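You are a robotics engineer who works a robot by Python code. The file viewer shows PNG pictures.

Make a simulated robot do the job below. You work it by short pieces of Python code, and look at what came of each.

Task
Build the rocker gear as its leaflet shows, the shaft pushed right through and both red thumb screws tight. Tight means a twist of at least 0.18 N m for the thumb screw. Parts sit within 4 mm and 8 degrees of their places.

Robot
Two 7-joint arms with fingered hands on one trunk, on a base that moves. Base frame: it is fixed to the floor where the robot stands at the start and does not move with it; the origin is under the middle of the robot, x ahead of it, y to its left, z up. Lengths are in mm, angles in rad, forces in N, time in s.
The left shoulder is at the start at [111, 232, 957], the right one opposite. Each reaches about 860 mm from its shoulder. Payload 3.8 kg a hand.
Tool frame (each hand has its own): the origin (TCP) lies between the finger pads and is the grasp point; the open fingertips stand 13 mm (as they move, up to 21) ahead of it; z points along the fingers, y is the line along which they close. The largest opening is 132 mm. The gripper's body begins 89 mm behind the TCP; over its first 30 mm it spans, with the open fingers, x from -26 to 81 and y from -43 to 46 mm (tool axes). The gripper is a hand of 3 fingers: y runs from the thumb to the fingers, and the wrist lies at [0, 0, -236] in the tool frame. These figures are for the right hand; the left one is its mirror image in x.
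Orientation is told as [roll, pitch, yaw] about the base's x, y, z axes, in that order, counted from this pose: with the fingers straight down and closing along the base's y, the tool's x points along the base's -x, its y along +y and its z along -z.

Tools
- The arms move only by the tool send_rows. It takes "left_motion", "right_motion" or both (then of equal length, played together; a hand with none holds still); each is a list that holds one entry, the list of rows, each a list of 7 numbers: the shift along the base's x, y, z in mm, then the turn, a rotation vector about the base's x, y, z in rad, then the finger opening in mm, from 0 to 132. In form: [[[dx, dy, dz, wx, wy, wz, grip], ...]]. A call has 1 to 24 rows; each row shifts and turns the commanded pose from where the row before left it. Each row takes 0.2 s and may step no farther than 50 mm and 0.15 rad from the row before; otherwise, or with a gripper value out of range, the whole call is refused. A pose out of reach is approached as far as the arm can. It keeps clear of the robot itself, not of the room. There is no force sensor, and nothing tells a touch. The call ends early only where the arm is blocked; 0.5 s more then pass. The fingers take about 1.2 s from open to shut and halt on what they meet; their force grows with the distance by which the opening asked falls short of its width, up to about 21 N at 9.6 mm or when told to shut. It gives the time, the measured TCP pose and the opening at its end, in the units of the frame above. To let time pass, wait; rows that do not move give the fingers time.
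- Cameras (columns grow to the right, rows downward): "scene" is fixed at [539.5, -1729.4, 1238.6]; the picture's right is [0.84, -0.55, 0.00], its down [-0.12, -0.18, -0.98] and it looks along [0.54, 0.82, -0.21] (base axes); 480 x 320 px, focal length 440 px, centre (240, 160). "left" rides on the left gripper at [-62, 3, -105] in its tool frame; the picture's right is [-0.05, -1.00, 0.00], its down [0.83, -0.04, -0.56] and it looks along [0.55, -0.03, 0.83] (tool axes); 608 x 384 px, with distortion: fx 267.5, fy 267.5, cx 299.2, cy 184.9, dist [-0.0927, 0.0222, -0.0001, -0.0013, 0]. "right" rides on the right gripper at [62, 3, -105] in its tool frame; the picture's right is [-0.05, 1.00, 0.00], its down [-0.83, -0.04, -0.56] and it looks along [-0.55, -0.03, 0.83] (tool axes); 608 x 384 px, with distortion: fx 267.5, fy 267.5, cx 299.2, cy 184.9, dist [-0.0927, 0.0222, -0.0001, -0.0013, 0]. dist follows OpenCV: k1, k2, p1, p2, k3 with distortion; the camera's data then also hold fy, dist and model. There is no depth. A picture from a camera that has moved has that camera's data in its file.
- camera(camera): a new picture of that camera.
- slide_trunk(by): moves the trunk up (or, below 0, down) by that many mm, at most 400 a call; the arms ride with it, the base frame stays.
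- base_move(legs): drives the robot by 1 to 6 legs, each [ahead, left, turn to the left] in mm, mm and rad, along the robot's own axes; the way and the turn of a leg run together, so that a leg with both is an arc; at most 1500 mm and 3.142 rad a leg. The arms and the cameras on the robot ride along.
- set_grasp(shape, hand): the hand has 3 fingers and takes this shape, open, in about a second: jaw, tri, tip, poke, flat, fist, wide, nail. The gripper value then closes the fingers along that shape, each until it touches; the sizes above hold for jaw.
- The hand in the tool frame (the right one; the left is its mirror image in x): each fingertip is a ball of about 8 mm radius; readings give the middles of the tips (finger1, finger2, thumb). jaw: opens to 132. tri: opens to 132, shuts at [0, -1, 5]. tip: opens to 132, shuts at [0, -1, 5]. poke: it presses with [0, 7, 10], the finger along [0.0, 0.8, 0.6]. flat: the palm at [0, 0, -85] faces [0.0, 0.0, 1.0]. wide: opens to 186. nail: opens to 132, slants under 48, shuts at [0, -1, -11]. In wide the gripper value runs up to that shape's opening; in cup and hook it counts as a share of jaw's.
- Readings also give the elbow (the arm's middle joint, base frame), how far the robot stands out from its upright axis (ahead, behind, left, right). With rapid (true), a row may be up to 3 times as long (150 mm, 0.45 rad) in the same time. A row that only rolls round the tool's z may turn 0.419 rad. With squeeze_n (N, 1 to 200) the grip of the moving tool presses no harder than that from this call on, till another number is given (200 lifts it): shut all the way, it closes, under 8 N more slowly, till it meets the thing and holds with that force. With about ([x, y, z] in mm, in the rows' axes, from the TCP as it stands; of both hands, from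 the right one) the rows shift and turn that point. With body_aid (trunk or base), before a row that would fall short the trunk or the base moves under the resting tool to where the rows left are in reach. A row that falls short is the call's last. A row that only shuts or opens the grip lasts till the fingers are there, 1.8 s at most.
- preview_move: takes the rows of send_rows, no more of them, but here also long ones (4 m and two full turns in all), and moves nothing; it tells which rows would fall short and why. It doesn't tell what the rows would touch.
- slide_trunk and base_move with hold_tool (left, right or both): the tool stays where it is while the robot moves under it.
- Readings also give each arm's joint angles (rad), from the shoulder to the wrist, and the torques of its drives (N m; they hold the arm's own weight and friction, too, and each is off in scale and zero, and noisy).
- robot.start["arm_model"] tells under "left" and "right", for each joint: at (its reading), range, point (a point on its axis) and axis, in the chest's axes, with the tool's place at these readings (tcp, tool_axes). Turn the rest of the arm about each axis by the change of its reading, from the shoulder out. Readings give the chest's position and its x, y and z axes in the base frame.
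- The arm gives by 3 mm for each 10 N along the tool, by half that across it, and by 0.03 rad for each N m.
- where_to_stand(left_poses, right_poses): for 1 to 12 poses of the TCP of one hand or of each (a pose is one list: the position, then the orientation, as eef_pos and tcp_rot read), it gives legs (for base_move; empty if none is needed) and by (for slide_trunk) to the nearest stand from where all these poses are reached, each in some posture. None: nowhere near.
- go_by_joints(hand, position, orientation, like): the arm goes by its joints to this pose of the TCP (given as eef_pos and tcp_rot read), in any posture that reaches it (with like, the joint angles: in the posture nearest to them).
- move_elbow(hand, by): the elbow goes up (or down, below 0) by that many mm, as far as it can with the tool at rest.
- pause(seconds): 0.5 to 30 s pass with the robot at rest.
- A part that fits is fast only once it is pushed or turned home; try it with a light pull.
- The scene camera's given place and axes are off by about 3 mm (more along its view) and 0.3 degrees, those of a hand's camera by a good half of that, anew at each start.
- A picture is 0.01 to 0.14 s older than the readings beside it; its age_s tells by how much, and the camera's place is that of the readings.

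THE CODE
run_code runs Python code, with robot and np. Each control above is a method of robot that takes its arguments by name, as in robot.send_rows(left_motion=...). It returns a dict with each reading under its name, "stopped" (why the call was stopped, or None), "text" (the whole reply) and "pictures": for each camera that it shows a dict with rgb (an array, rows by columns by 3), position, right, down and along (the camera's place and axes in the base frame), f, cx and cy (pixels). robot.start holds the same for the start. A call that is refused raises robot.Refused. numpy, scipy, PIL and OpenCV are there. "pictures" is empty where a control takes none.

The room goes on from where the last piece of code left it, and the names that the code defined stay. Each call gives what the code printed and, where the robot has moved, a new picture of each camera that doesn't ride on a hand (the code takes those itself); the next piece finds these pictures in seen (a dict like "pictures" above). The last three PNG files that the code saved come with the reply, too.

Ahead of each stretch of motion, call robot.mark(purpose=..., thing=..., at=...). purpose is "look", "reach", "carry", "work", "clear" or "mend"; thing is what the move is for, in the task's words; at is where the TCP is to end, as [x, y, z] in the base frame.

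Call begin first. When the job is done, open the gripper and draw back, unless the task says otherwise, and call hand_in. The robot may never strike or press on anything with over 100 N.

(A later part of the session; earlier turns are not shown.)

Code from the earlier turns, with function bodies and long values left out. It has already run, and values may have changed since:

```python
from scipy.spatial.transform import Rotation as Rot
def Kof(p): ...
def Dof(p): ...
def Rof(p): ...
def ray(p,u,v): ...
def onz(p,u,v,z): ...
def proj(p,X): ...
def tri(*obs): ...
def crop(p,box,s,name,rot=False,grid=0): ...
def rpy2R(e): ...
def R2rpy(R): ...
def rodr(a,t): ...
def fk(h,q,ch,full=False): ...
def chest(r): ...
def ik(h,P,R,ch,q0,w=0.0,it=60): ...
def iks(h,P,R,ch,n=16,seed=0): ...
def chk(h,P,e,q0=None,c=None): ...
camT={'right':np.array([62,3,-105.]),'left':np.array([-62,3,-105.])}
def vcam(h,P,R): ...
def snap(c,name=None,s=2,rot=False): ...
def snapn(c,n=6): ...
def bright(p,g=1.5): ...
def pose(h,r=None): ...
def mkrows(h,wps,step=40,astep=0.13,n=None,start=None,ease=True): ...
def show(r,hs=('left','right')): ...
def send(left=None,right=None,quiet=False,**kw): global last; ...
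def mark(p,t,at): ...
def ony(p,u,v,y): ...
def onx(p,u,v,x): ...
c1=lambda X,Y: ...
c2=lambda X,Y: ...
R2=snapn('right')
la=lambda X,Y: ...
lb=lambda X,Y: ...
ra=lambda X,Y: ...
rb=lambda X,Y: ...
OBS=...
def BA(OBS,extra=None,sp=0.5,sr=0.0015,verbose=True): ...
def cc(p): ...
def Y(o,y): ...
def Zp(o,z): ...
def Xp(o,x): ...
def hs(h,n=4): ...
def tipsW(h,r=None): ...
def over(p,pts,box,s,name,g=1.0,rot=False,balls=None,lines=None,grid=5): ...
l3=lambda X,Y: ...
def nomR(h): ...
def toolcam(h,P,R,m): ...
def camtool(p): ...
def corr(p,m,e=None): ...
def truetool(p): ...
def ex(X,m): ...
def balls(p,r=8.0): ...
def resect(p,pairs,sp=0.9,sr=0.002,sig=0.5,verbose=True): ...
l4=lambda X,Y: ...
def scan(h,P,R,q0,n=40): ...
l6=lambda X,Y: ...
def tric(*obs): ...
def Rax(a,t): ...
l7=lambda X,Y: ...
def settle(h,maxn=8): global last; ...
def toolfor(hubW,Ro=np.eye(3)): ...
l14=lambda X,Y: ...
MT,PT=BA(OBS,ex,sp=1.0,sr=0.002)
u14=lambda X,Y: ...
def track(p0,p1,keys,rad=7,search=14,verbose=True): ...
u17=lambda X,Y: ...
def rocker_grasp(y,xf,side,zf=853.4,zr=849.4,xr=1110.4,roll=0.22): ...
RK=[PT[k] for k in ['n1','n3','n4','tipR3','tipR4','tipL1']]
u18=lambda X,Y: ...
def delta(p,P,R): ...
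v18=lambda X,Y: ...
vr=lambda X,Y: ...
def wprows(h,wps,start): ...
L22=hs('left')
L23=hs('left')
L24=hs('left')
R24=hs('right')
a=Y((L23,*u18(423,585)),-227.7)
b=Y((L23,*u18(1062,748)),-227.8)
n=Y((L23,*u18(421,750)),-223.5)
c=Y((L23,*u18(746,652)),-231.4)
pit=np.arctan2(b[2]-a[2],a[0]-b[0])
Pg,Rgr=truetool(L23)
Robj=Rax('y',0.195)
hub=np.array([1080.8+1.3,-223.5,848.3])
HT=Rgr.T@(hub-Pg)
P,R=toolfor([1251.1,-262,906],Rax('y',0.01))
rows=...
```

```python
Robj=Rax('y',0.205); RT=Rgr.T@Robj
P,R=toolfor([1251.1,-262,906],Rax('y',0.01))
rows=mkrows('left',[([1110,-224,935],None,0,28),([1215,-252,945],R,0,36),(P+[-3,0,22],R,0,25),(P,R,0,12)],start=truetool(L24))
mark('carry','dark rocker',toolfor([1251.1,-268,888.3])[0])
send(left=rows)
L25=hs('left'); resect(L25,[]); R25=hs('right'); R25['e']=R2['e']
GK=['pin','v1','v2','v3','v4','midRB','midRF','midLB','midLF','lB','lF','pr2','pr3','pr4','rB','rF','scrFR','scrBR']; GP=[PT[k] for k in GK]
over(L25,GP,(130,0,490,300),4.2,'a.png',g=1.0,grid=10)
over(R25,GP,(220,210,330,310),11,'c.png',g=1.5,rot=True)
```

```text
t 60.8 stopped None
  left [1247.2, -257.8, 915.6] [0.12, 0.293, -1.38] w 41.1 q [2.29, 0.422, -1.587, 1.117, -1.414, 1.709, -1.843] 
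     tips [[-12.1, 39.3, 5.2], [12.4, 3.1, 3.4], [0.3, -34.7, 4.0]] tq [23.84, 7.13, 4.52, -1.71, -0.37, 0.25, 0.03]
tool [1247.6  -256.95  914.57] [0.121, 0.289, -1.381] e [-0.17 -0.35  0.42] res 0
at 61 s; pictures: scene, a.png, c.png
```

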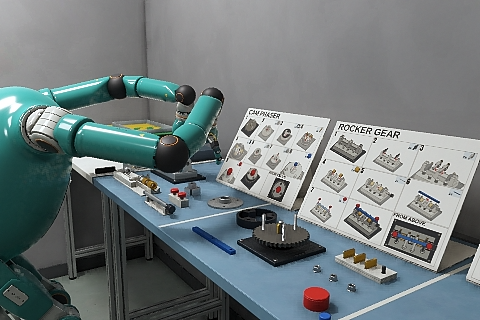

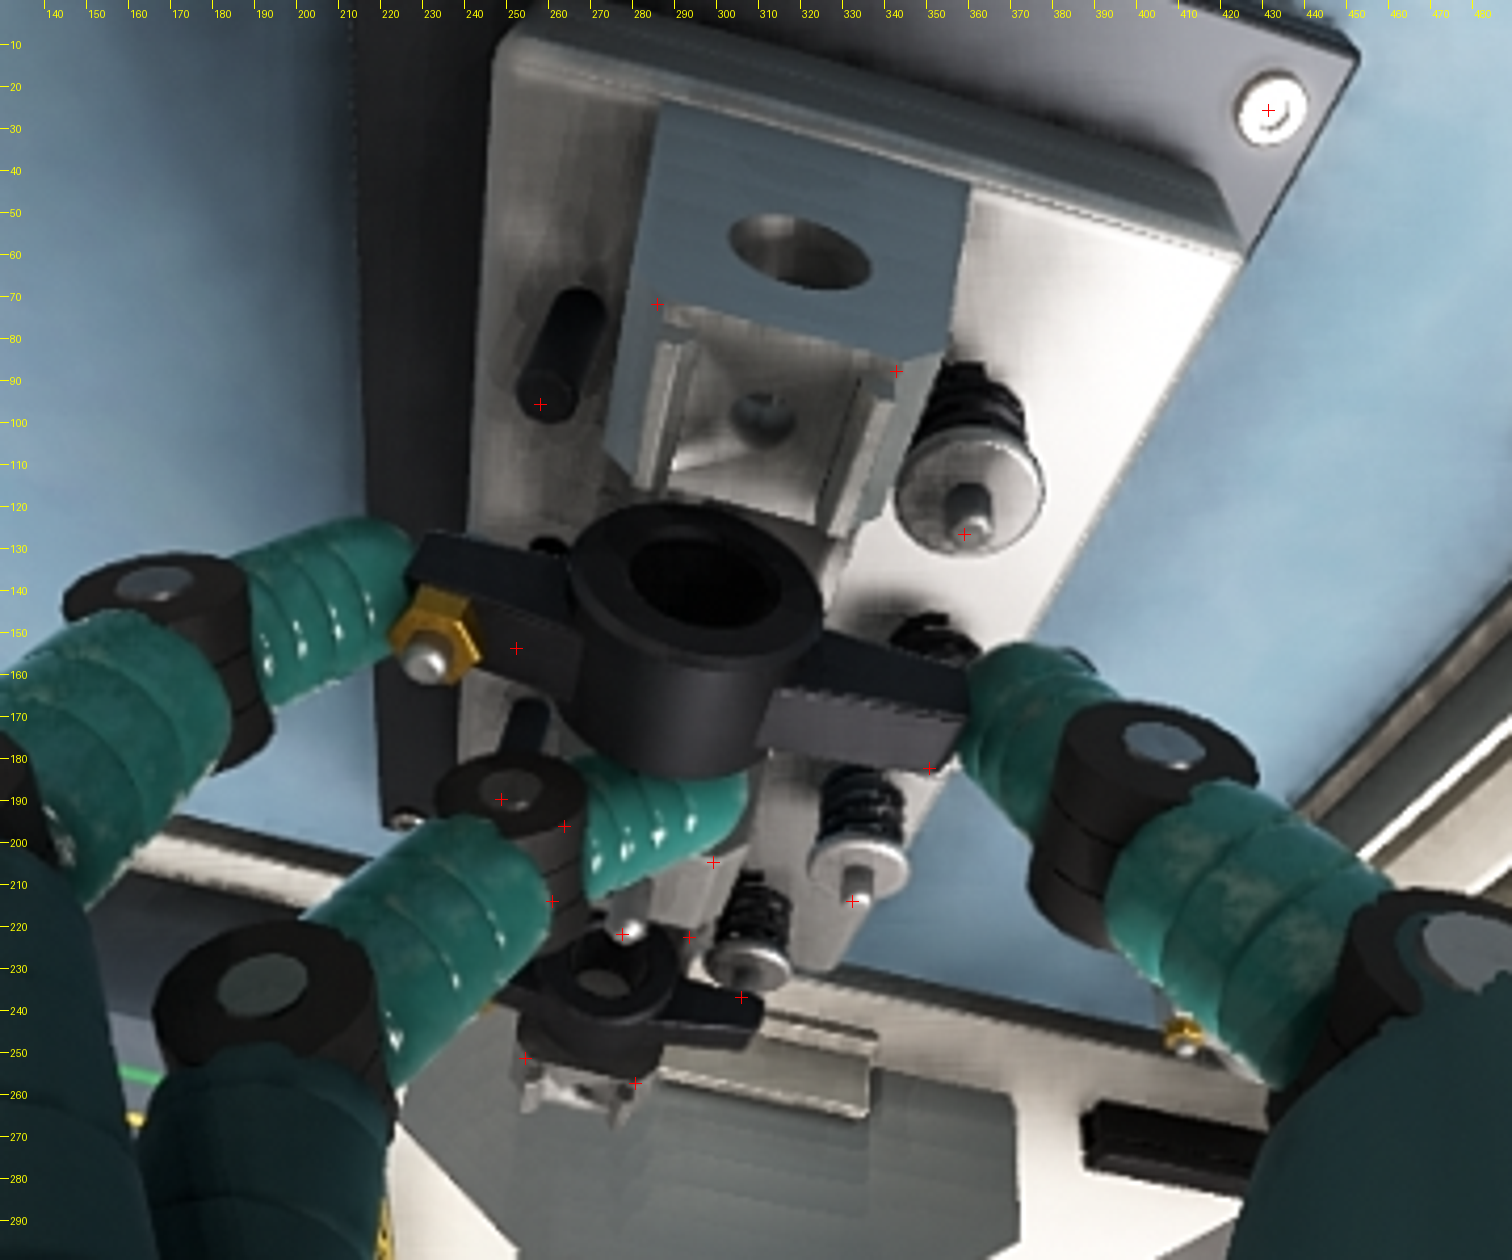

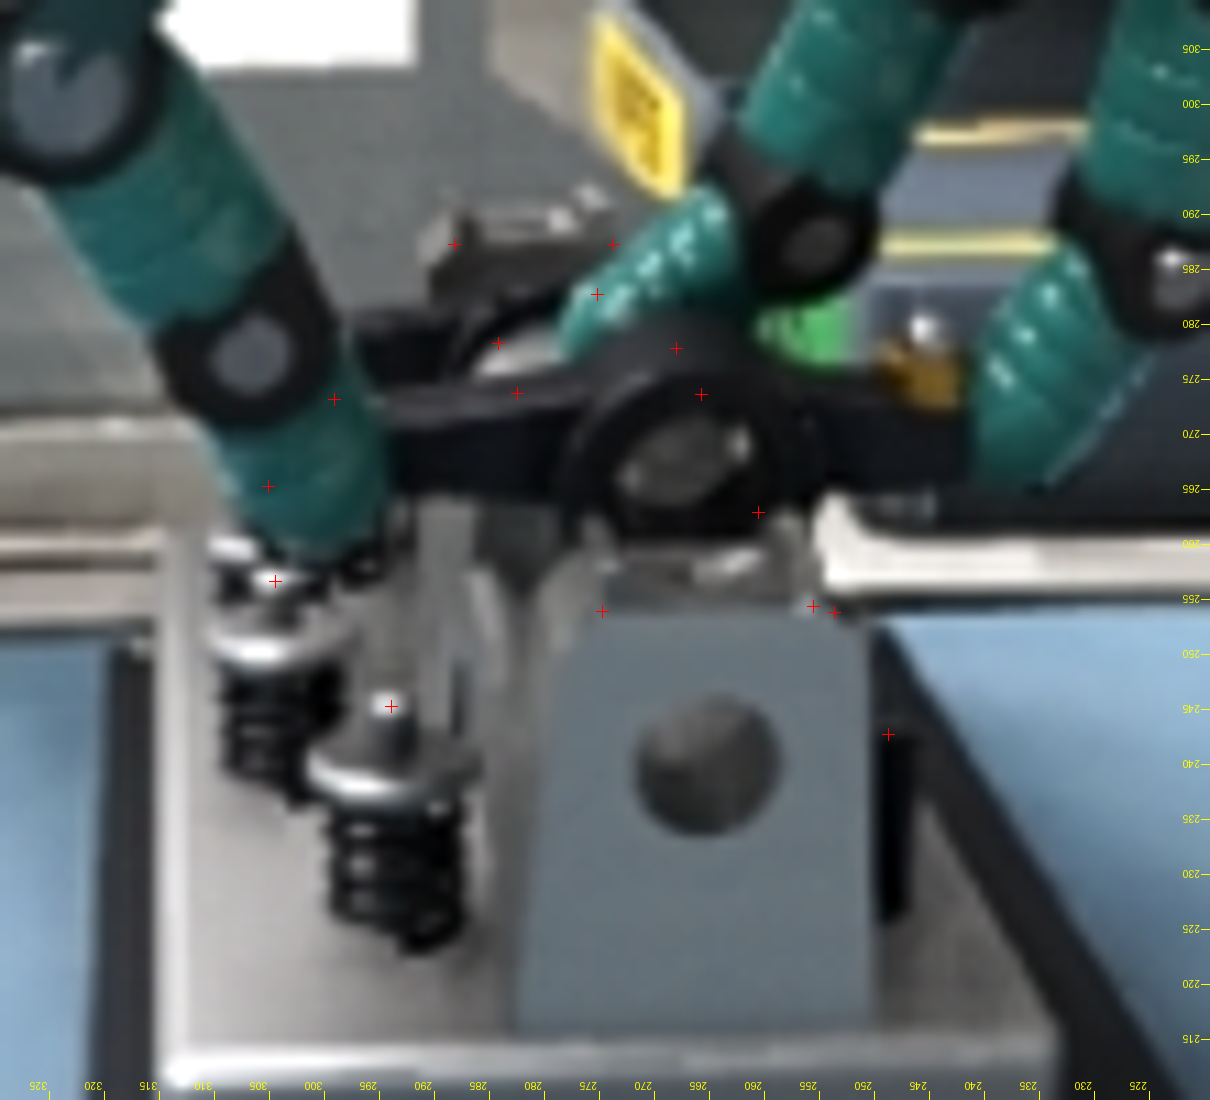

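```python
l25=lambda X,Y:(L25,130+X/4.2,Y/4.2); r25=lambda X,Y:(R25,220+(1210-X)/11,210+(1100-Y)/11)
for k,uv in dict(scrFR=(1274,108),v4=(969,525),pr4=(546,396),v2=(858,899),pin=(628,931),rF=(904,364),rB=(663,297)).items(): OBS[k].append(l25(*uv))
OBS['n1'].append(l25(1186,1048))
OBS['boreR']=[ra(655,703),l25(800,252)]
OBS['holeR']=[lb(1260,762),l25(763,419)]
OBS['holeL']=[la(265,714),l14(714,919),u17(708,916)]
for k,uv in dict(pin=(609,146),v2=(1008,331),pr2=(466,388),pr3=(422,48),scrBL=(423,924),lB=(598,845),lF=(800,829)).items(): OBS[k].append(u17(*uv))
import io,contextlib
MT,PT=BA(OBS,ex,sp=1.0,sr=0.002,verbose=False); print(MT); print({k:PT[k].round(1).tolist() for k in GK+['boreR','holeR','holeL','n1','n4']})
P25,R25t=truetool(L25); h=P25+R25t@HT; print(L25['e'],'hub',h,Rot.from_matrix(R25t@RT).as_rotvec())
print('screw',tric(l25(425,660),r25(925,327)),'bore',tric(l25(706,581),r25(690,462)),'nose',Y(l25(968,678),h[1]-4.3),'tail',Y(l25(429,535),h[1]-4.3))
```

```text
{'left': array([-0.  , -0.  ,  0.  , -0.38, -0.59, -2.49]), 'right': array([-0.  , -0.  , -0.  ,  0.27,  0.08, -0.08])}
{'pin': [1250.6, -205.0, 912.6], 'v1': [1221.5, -142.4, 884.0], 'v2': [1210.7, -185.3, 884.3], 'v3': [1210.5, -224.5, 884.3], 'v4': [1221.8, -267.7, 883.9], 'midRB': [1262.3, -214.6, 902.8], 'midRF': [1240.1, -215.1, 903.5], 'midLB': [1262.3, -194.9, 903.4], 'midLF': [1239.7, -195.0, 904.3], 'lB': [1262.3, -132.9, 903.0], 'lF': [1239.2, -133.0, 903.1], 'pr2': [1275.9, -185.4, 879.3], 'pr3': [1275.8, -224.3, 879.3], 'pr4': [1276.0, -267.7, 879.3], 'rB': [1262.5, -297.2, 903.7], 'rF': [1240.0, -297.1, 904.2], 'scrFR': [1194.0, -309.0, 834.6], 'scrBR': [1308.4, -308.0, 834.4], 'boreR': [1251.0, -297.3, 888.3], 'holeR': [1250.9, -287.2, 903.2], 'holeL': [1250.8, -122.7, 901.4], 'n1': [1105.7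, -120.1, 861.0], 'n4': [1106.0, -270.2, 860.9]}
[-0.   -0.   -0.    0.28  0.4   0.55] hub [1252.9  -260.44  907.68] [0.   0.01 0.  ]
screw (array([1277.52, -263.67,  922.64]), [0.5, 0.5]) bore (array([1252.16, -272.43,  911.4 ]), [0.4, 0.4]) nose [1221.5  -264.74  907.54] tail [1282.72 -264.74  905.56]
at 61 s; pictures: none, as the robot has not moved
```

```python
def rockerlines(h,Ro,L=32.5):
    t=np.linspace(0,2*np.pi,40); c=lambda r,y:np.c_[r*np.cos(t),np.full(40,y),r*np.sin(t)]
    ls=[c(13.3,-8.1),c(7.5,-8.1),c(13.3,8.1),np.array([[13,-4.3,-2.2],[29.5,-4.3,-2.2],[29.5,-4.3,6.3],[11,-4.3,7.6]]),np.array([[-13,-4.3,-2.2],[-L,-4.3,-2.2],[-L,-4.3,3],[-L+2,-4.3,5.6],[-11,-4.3,7.6]]),np.c_[25.2+2.2*np.cos(t),2.2*np.sin(t),np.full(40,13.4)]]
    return [h+l@Ro.T for l in ls]
over(L25,GP,(210,100,380,200),8,'a.png',g=2.0,lines=rockerlines(h,R25t@RT))
over(R25,GP,(230,235,310,290),16,'c.png',g=2.5,rot=True,lines=rockerlines(h,R25t@RT))
```

```text
at 61 s; pictures: a.png, c.png
```

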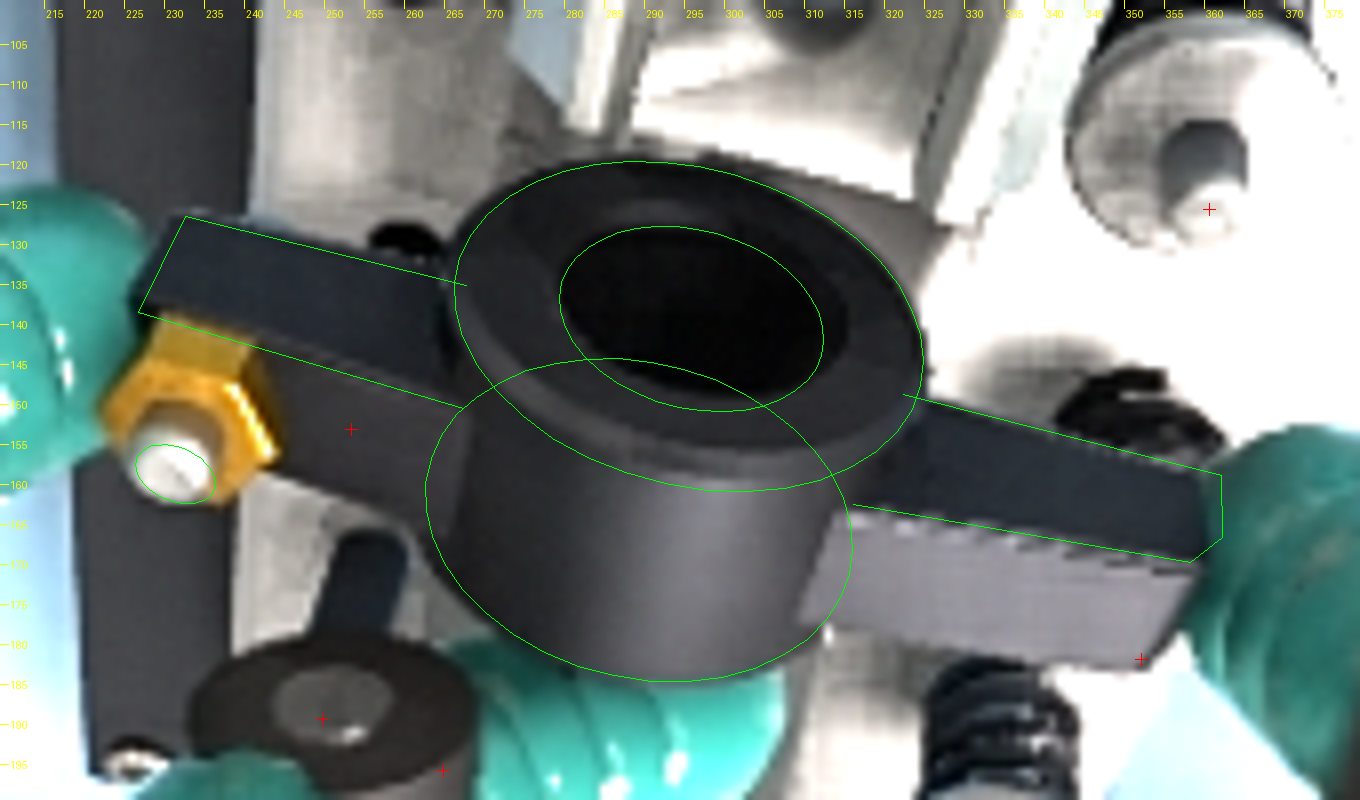

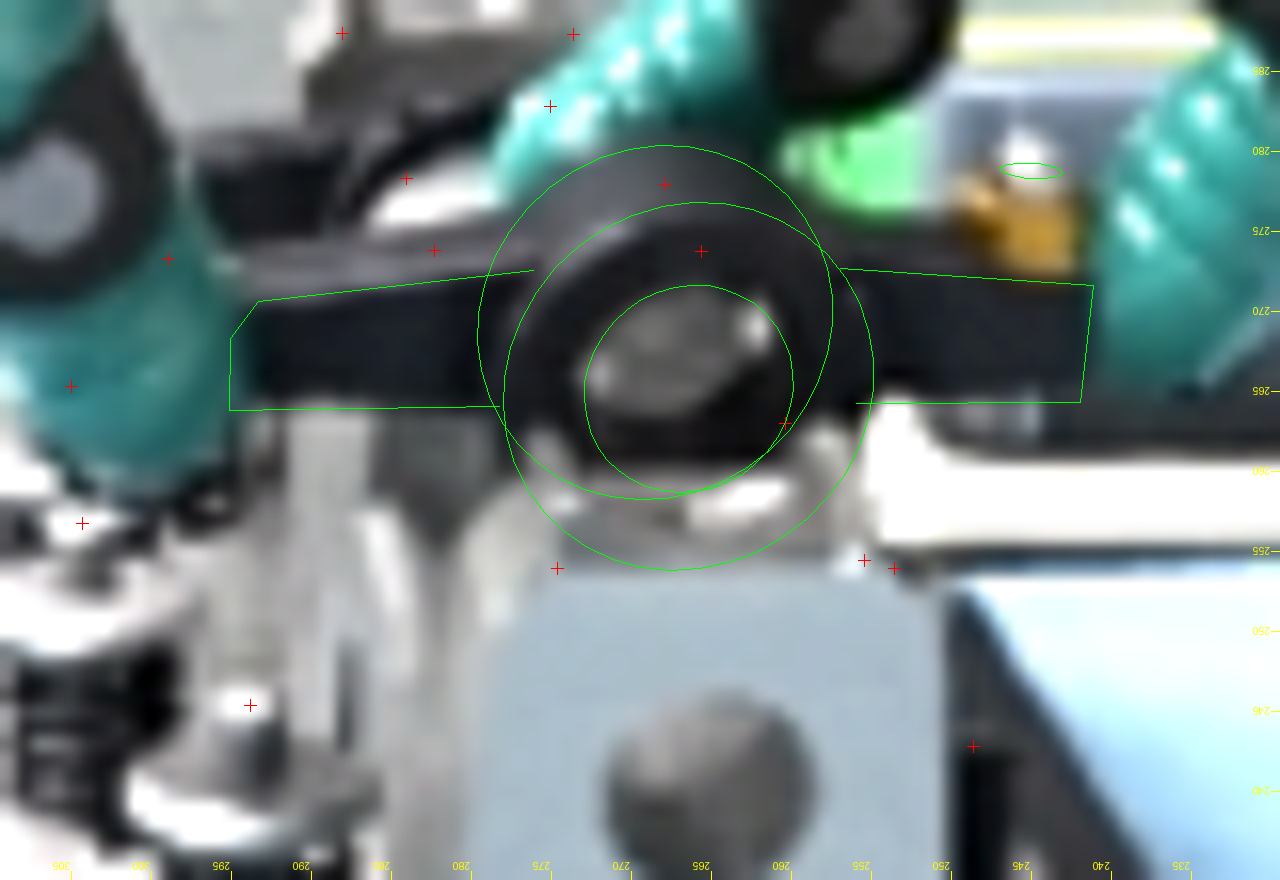

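```python
HT=HT+R25t.T@np.array([-0.3,-0.7,0.6])
mark('carry','dark rocker',P25+[-1.6,-7,-20.3])
send(left=[[-1,-3.5,-8,0,0,0,0],[-0.6,-2.0,-8,0,0,0,0],[0,-1,-4.0,0,0,0,0]])
L26=hs('left'); resect(L26,[],verbose=False); P26,R26t=resect(L26,track(L25,L26,['scrFR','v4','pr4','v2','pin','rF','boreR','holeR','n1']))
h=P26+R26t@HT; print('hub',h,Rot.from_matrix(R26t@RT).as_rotvec())
R26=hs('right'); R26['e']=R2['e']
over(L26,GP,(190,60,400,220),7,'a.png',g=1.5,lines=rockerlines(h,R26t@RT))
over(R26,GP,(230,225,310,280),16,'c.png',g=2,rot=True,lines=rockerlines(h,R26t@RT))
```

```text
t 61.8 stopped None
  left [1244.3, -263.2, 895.4] [0.12, 0.293, -1.378] w 41.0 q [2.264, 0.394, -1.595, 1.11, -1.429, 1.684, -1.822] 
     tips [[-12.1, 39.3, 5.2], [12.4, 3.1, 3.4], [0.3, -34.7, 4.0]] tq [23.13, 5.69, 4.86, -0.96, -0.01, -0.41, 0.11]
tracked [('scrFR', [0.2, -0.7]), ('v2', [0.2, -0.5]), ('holeR', [0.1, -1.0])]
tool [1245.75 -263.39  894.82] [0.122, 0.291, -1.379] e [-0.63  0.49  0.52] res 0.08550846457319494
hub [1250.32 -268.29  888.39] [0.01 0.01 0.  ]
at 62 s; pictures: scene, a.png, c.png
```

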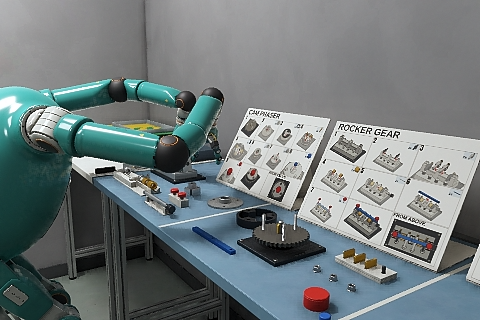

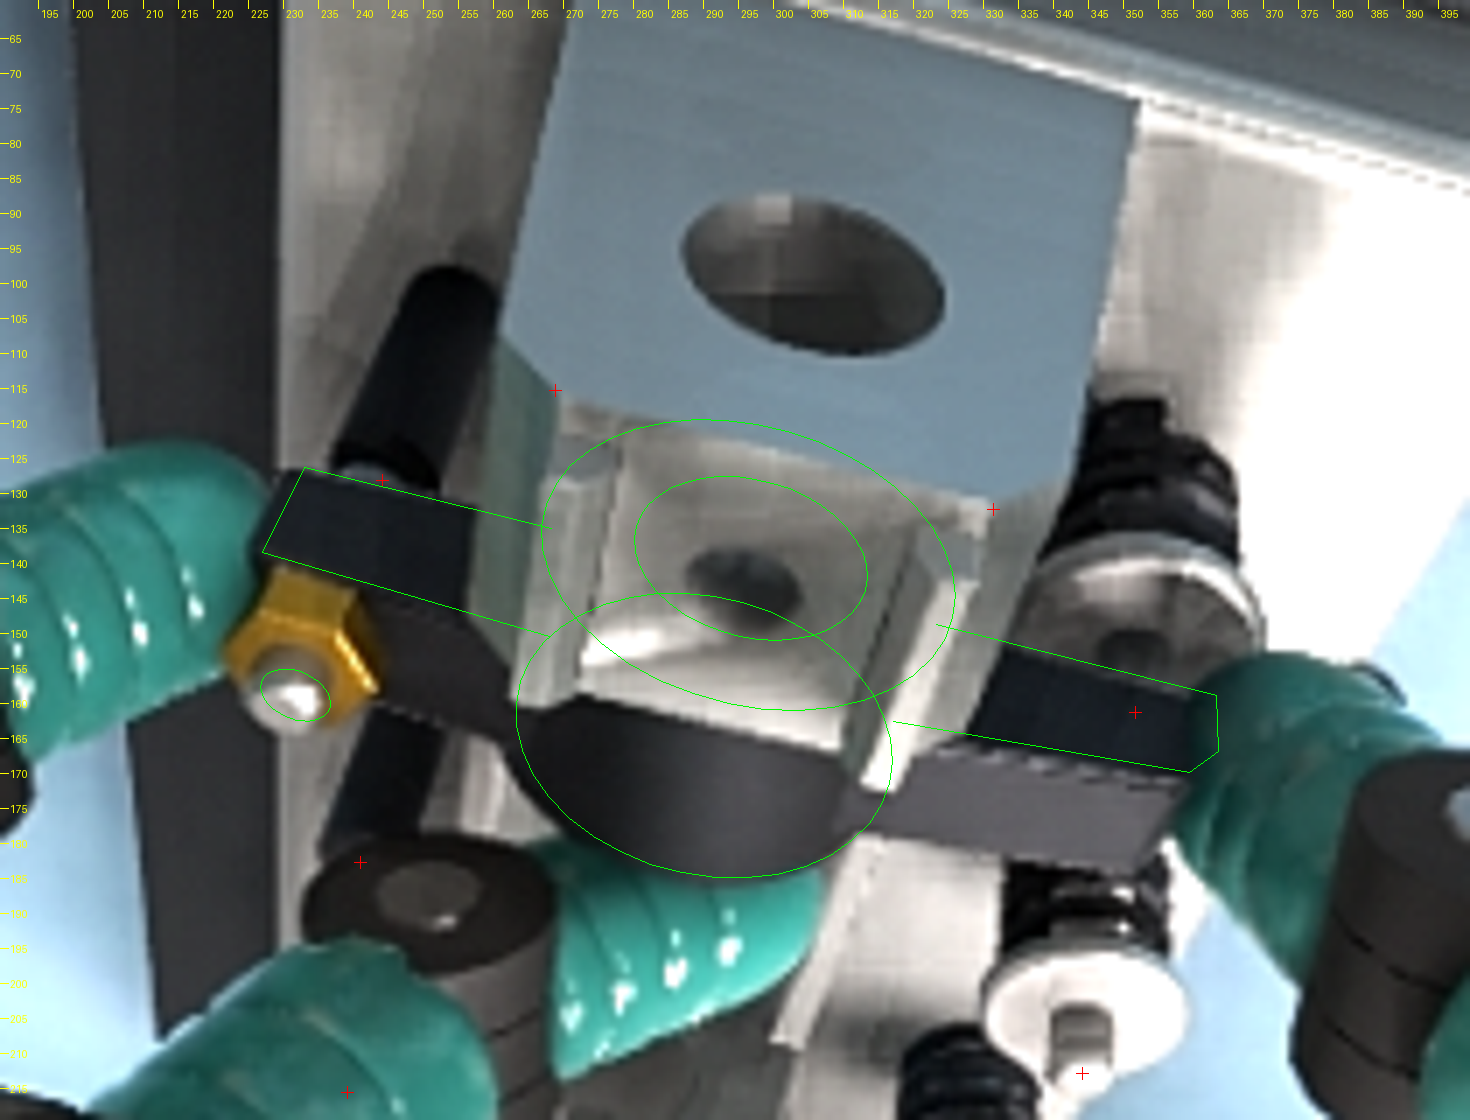

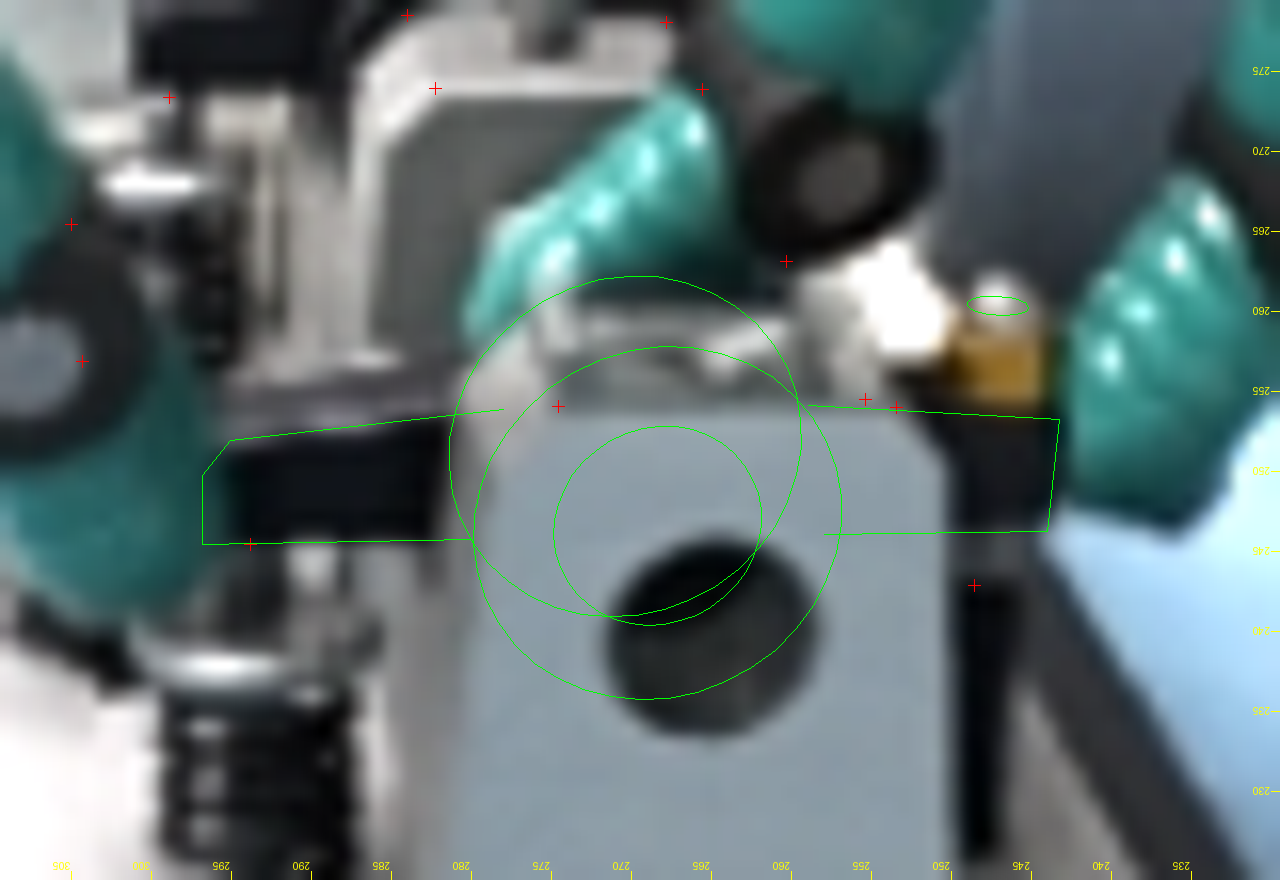

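```python
mark('clear','dark rocker',P26+[0,3,42])
send(left=[[0,0,0,0,0,0,76],[0,0.5,6,0,0,0,76],[-1,1,16,0,0,0,76],[-4,1,20,0,0,0,76]],quiet=True)
L27=hs('left'); resect(L27,[],verbose=False); resect(L27,track(L25,L27,['scrFR','v2','pin','rF','rB','boreR','holeR','n1']))
over(L27,GP,(190,20,400,220),6,'a.png',g=1.5,lines=rockerlines(np.array([1250.8,-268,888.2]),np.eye(3)))
Pg,Rg=rocker_grasp(-269.9,1038.0,-1,zf=857.3,zr=845.0,xr=1110.0,roll=0.29); print(Pg,R2rpy(Rg))
print('finger at opening 62',Pg+Rg@[-12,39.3,5.2],'thumb',Pg+Rg@[0,-39.3,4])
```

```text
tracked [('scrFR', [2.6, -0.9]), ('pin', [2.1, -0.3]), ('rB', [3.2, -0.9]), ('boreR', [3.4, -1.2]), ('holeR', [2.1, -1.0])]
tool [1239.44 -262.04  937.11] [0.122, 0.289, -1.381] e [0.53 0.54 0.15] res 0.7437498968092768
[1073.99 -265.58  857.5 ] [-0.09  0.3  -1.46]
finger at opening 62 [1113.35 -270.22  845.47] thumb [1034.7  -269.69  857.21]
at 64 s; pictures: scene, a.png
```

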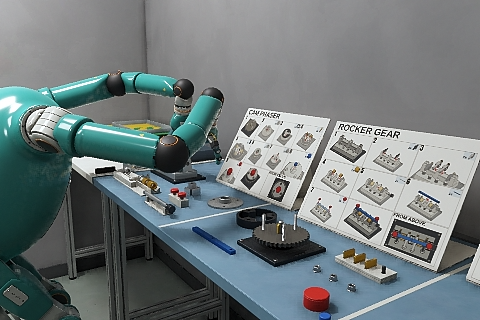

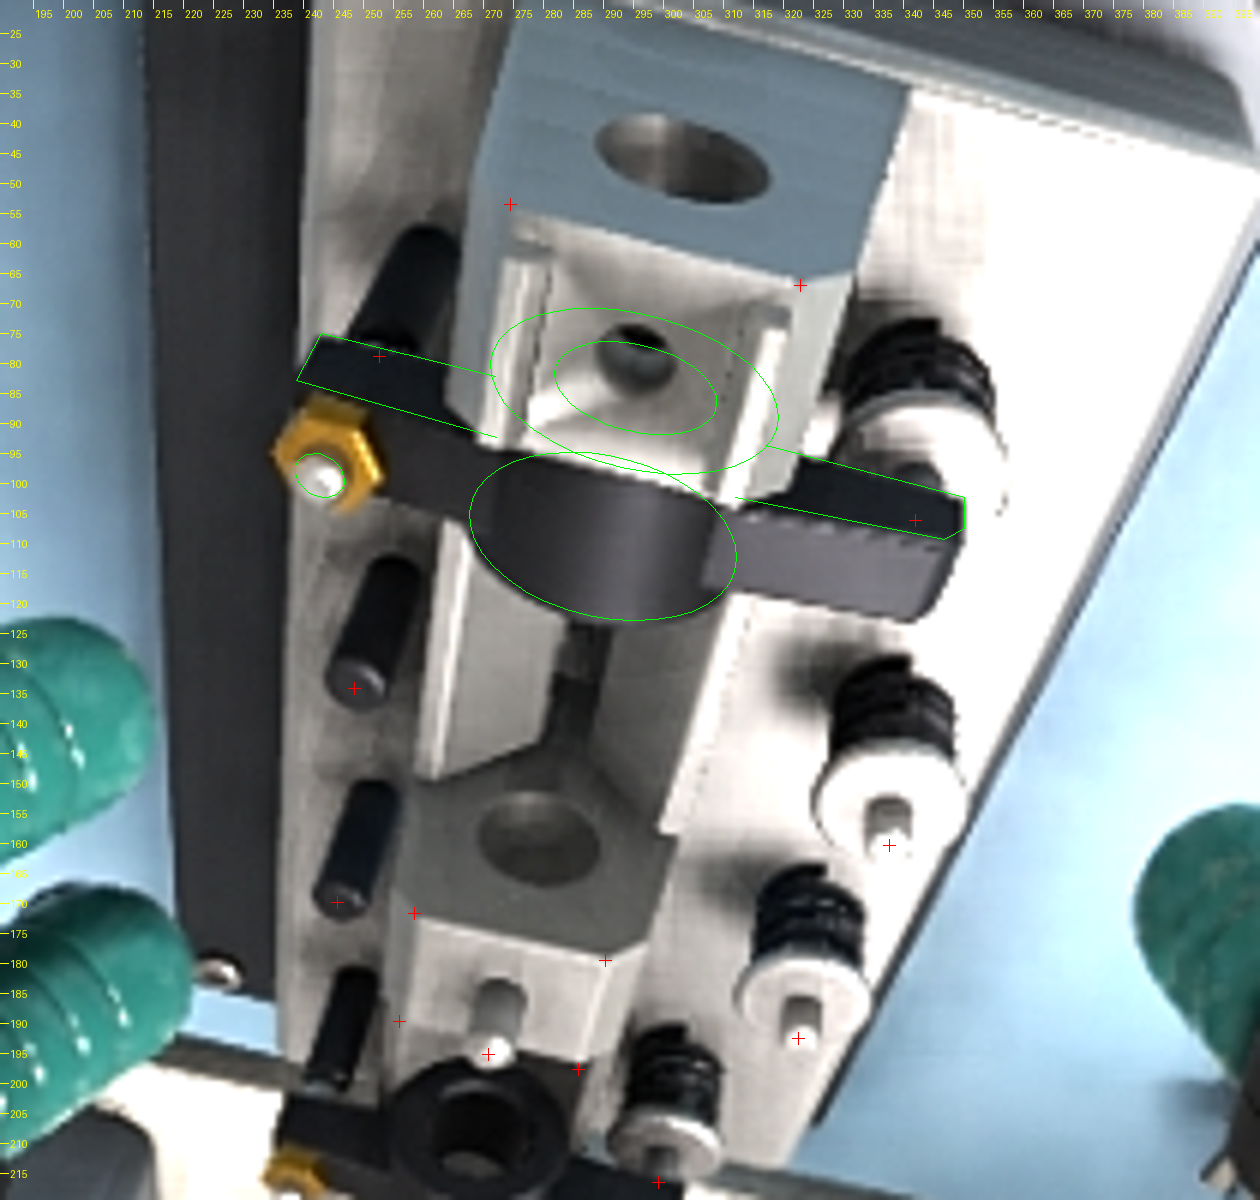

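```python
rows=mkrows('left',[([1190,-263,942],None,70,30),([1100,-265,922],Rg,62,36),(Pg+[0,0,44],Rg,62,22),(Pg+[0,0,29],Rg,62,12)],start=truetool(L27))
mark('reach','silver rocker',Pg)
send(left=rows)
L28=hs('left'); resect(L28,[]); R28=hs('right'); R28['e']=R2['e']
RK=[PT[k] for k in ['n1','n4','tipR4','tipL1','railRL','railRR']]
over(L28,RK,(150,0,450,280),5,'a.png',g=1.2,balls=balls(L28),grid=10,lines=rockerlines(np.array([1080.7,-270.2,848.1]),np.eye(3),43))
```

```text
t 65.7 stopped None
  left [1074.6, -266.6, 885.5] [-0.091, 0.301, -1.468] w 62.7 q [2.232, 0.513, -1.513, 1.681, -1.223, 1.665, -1.433] 
     tips [[-12.0, 38.9, 5.3], [11.7, 38.5, 5.4], [-0.5, -40.5, 3.7]] tq [19.63, 5.75, 4.57, -0.7, -0.04, 0.23, 0.02]
tool [1075.82 -266.36  885.36] [-0.091, 0.3, -1.47] e [-0.5  -0.1   0.06] res 0
at 66 s; pictures: scene, a.png
```

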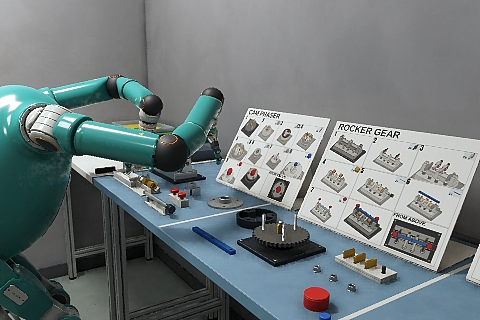

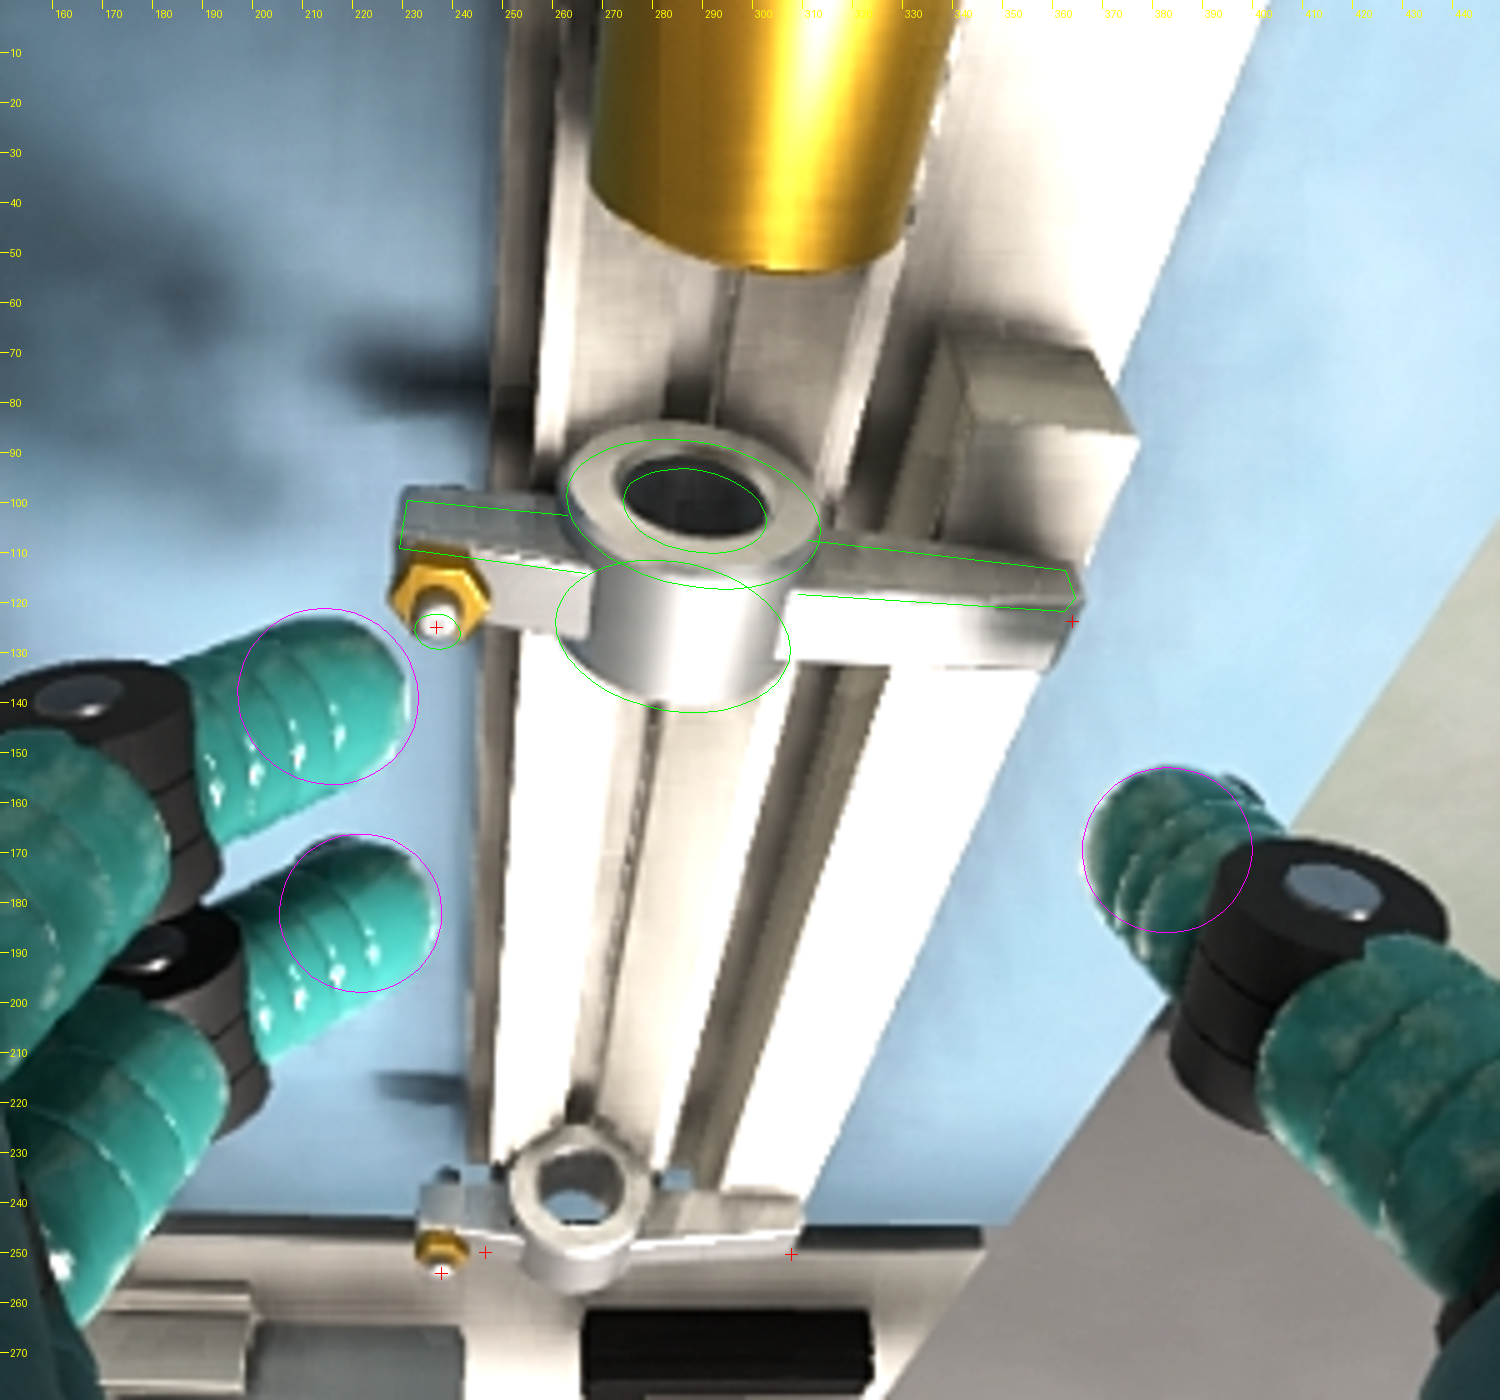

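```python
u28=lambda X,Y:(150+X/5,Y/5)
resect(L28,[(PT['n4'],u28(436,619)),(PT['n1'],u28(441,1271)),([1110.2,-274.5,845.9],u28(403,486)),([1080.7,-278,848.1],u28(690,497))])
PT['ledgeC']=Zp((L28,*u28(1139,438)),845.5); PT['ledgeD']=Zp((L28,*u28(975,426)),845.5); PT['spTop']=Zp((L28,*u28(792,270)),861.3); print(PT['ledgeC'],PT['ledgeD'],PT['spTop'])
f=balls(L28)[0][0]; print(f)
P28,R28t=truetool(L28); d=np.array([1112.8,-270.3,860.6])-f; w=delta(L28,Pg,Rg)[1]; print(d,w)
mark('work','silver rocker',P28+d)
send(left=[[d[0],d[1],d[2]*0.45,*w,62],[0,0,d[2]*0.3,0,0,0,62],[0,0,d[2]*0.25,0,0,0,62]])
L29=hs('left'); resect(L29,[],verbose=False); resect(L29,track(L28,L29,['n1','ledgeC','ledgeD','spTop'])); R29=hs('right'); R29['e']=R2['e']
print([b[0] for b in balls(L29)])
over(L29,RK,(180,60,420,210),6,'a.png',g=1.2,balls=balls(L29),grid=10,lines=rockerlines(np.array([1080.7,-270.2,848.1]),np.eye(3),43))
over(R29,RK,(365,190,455,250),14,'c.png',g=1.4,rot=True,lines=rockerlines(np.array([1080.7,-270.2,848.1]),np.eye(3),43))
```

```text
tool [1075.46 -265.19  885.75] [-0.092, 0.3, -1.471] e [-0.87  1.07  0.44] res 0.6156515054381657
[1034.92 -290.14  845.5 ] [1052.8  -288.89  845.5 ] [1077.75 -309.05  861.3 ]
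[1114.4  -270.17  873.75]
[ -1.6   -0.13 -13.15] [0.   0.   0.01]
t 66.8 stopped None
  left [1073.8, -266.6, 872.6] [-0.098, 0.308, -1.461] w 63.1 q [2.213, 0.503, -1.525, 1.679, -1.237, 1.653, -1.422] 
     tips [[-11.3, 41.2, 4.9], [11.7, 38.5, 5.4], [-0.5, -40.5, 3.7]] tq [19.39, 4.99, 4.58, -0.27, 0.23, 0.17, 0.09]
tracked [('ledgeC', [0.2, -2.5]), ('spTop', [-1.7, -4.2])]
tool [1073.49 -265.22  872.81] [-0.097, 0.305, -1.462] e [-0.92  1.4   0.05] res 0.4790253605017938
[array([1114.66, -268.9 ,  860.94]), array([1109.56, -247.32,  867.63]), array([1033.12, -270.17,  872.91])]
at 67 s; pictures: scene, a.png, c.png
```

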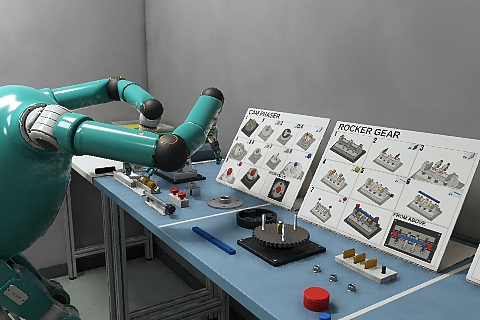

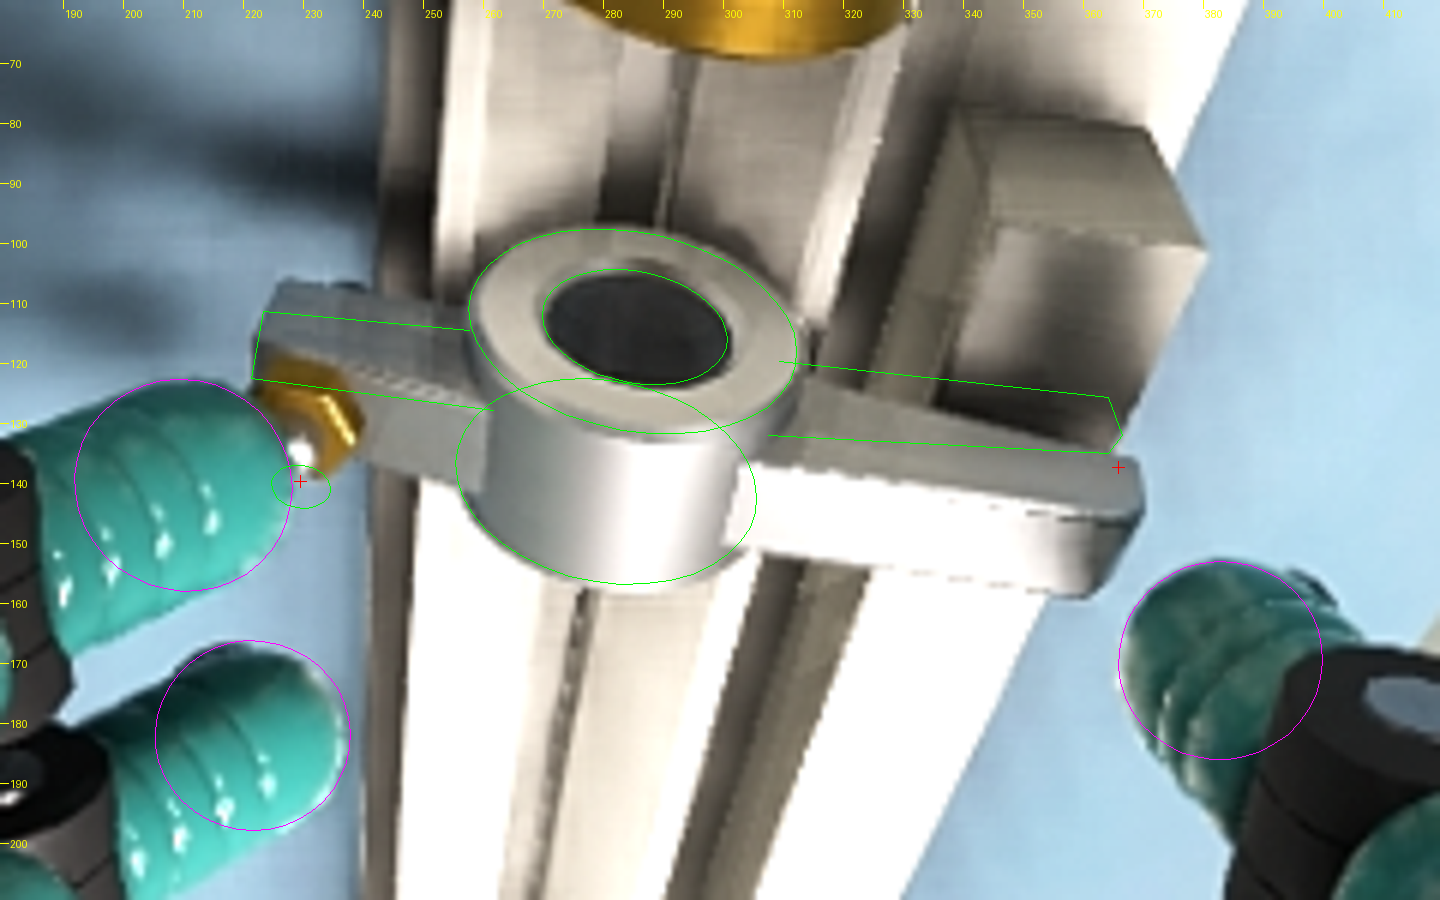

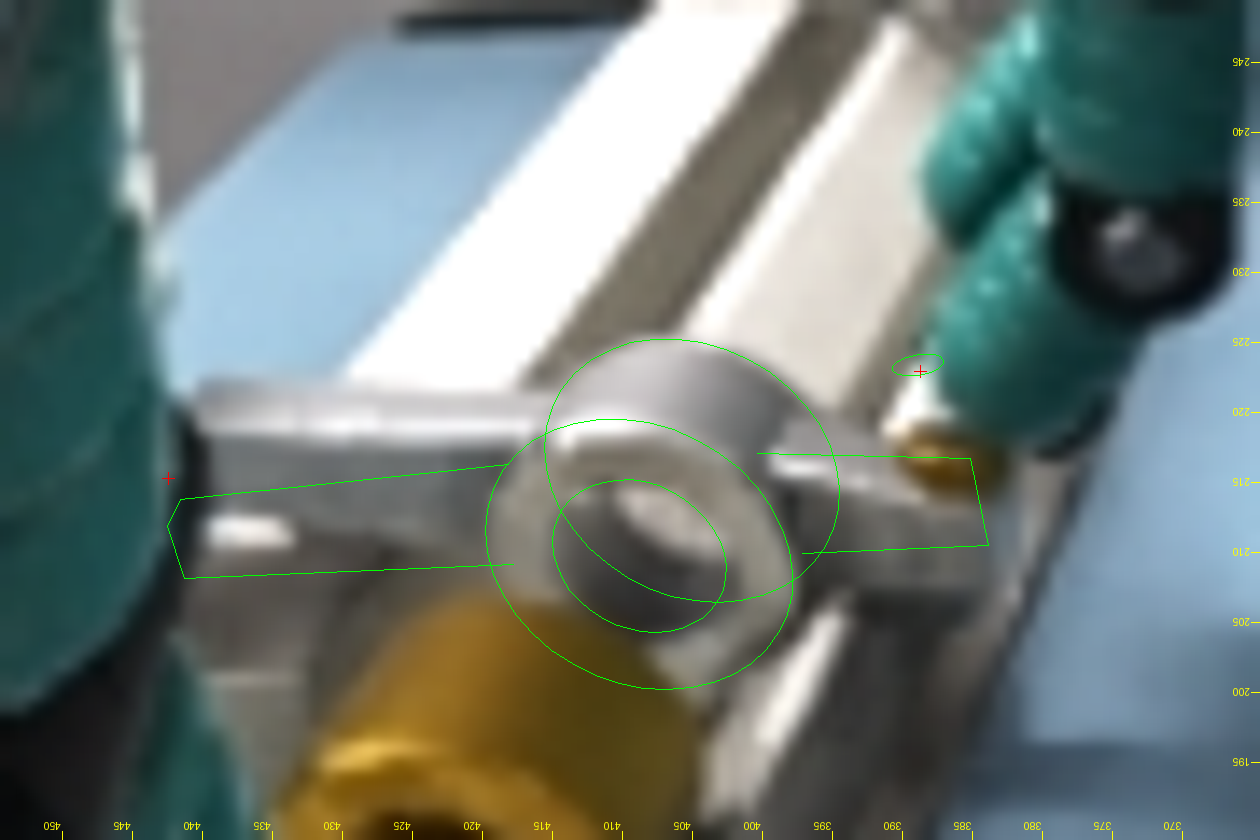

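```python
d,w=delta(L29,Pg,Rg); print(d,w)
mark('reach','silver rocker',Pg)
send(left=[[0,0,0,0,0,0,84],[d[0],d[1]-0.4,d[2]*0.55,*w,84],[0,0,d[2]*0.45,0,0,0,84]])
L30=hs('left'); resect(L30,[],verbose=False); resect(L30,track(L29,L30,['n1','ledgeC','ledgeD','spTop'])); R30=hs('right'); R30['e']=R2['e']
print([b[0] for b in balls(L30)],delta(L30,Pg,Rg))
RL=rockerlines(np.array([1080.7,-270.2,848.1]),Rax('y',0.18),43)
over(L30,RK,(180,60,420,210),6,'a.png',g=1.2,balls=balls(L30),grid=10,lines=RL)
over(R30,RK,(365,190,455,250),14,'c.png',g=1.4,rot=True,lines=RL,balls=balls(L30))
```

```text
[  0.5   -0.36 -15.31] [-0. -0. -0.]
t 68.2 stopped None
  left [1072.5, -268.7, 857.4] [-0.087, 0.306, -1.46] w 82.5 q [2.192, 0.485, -1.545, 1.679, -1.271, 1.63, -1.408] 
     tips [[-12.6, 49.2, 5.4], [11.9, 49.7, 4.6], [0.1, -50.8, 3.8]] tq [20.28, 6.39, 4.96, -0.95, -0.14, 0.26, 0.1]
tracked [('ledgeD', [-2.3, 3.1])]
tool [1073.26 -270.25  856.06] [-0.085, 0.306, -1.457] e [-1.32 -1.09 -0.33] res 0.24168838499619483
[array([1122.55, -273.81,  843.13]), array([1120.49, -250.77,  851.24]), array([1022.66, -276.09,  856.6 ])] (array([0.73, 4.67, 1.45]), array([-0.  ,  0.01, -0.  ]))
at 68 s; pictures: scene, a.png, c.png
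```

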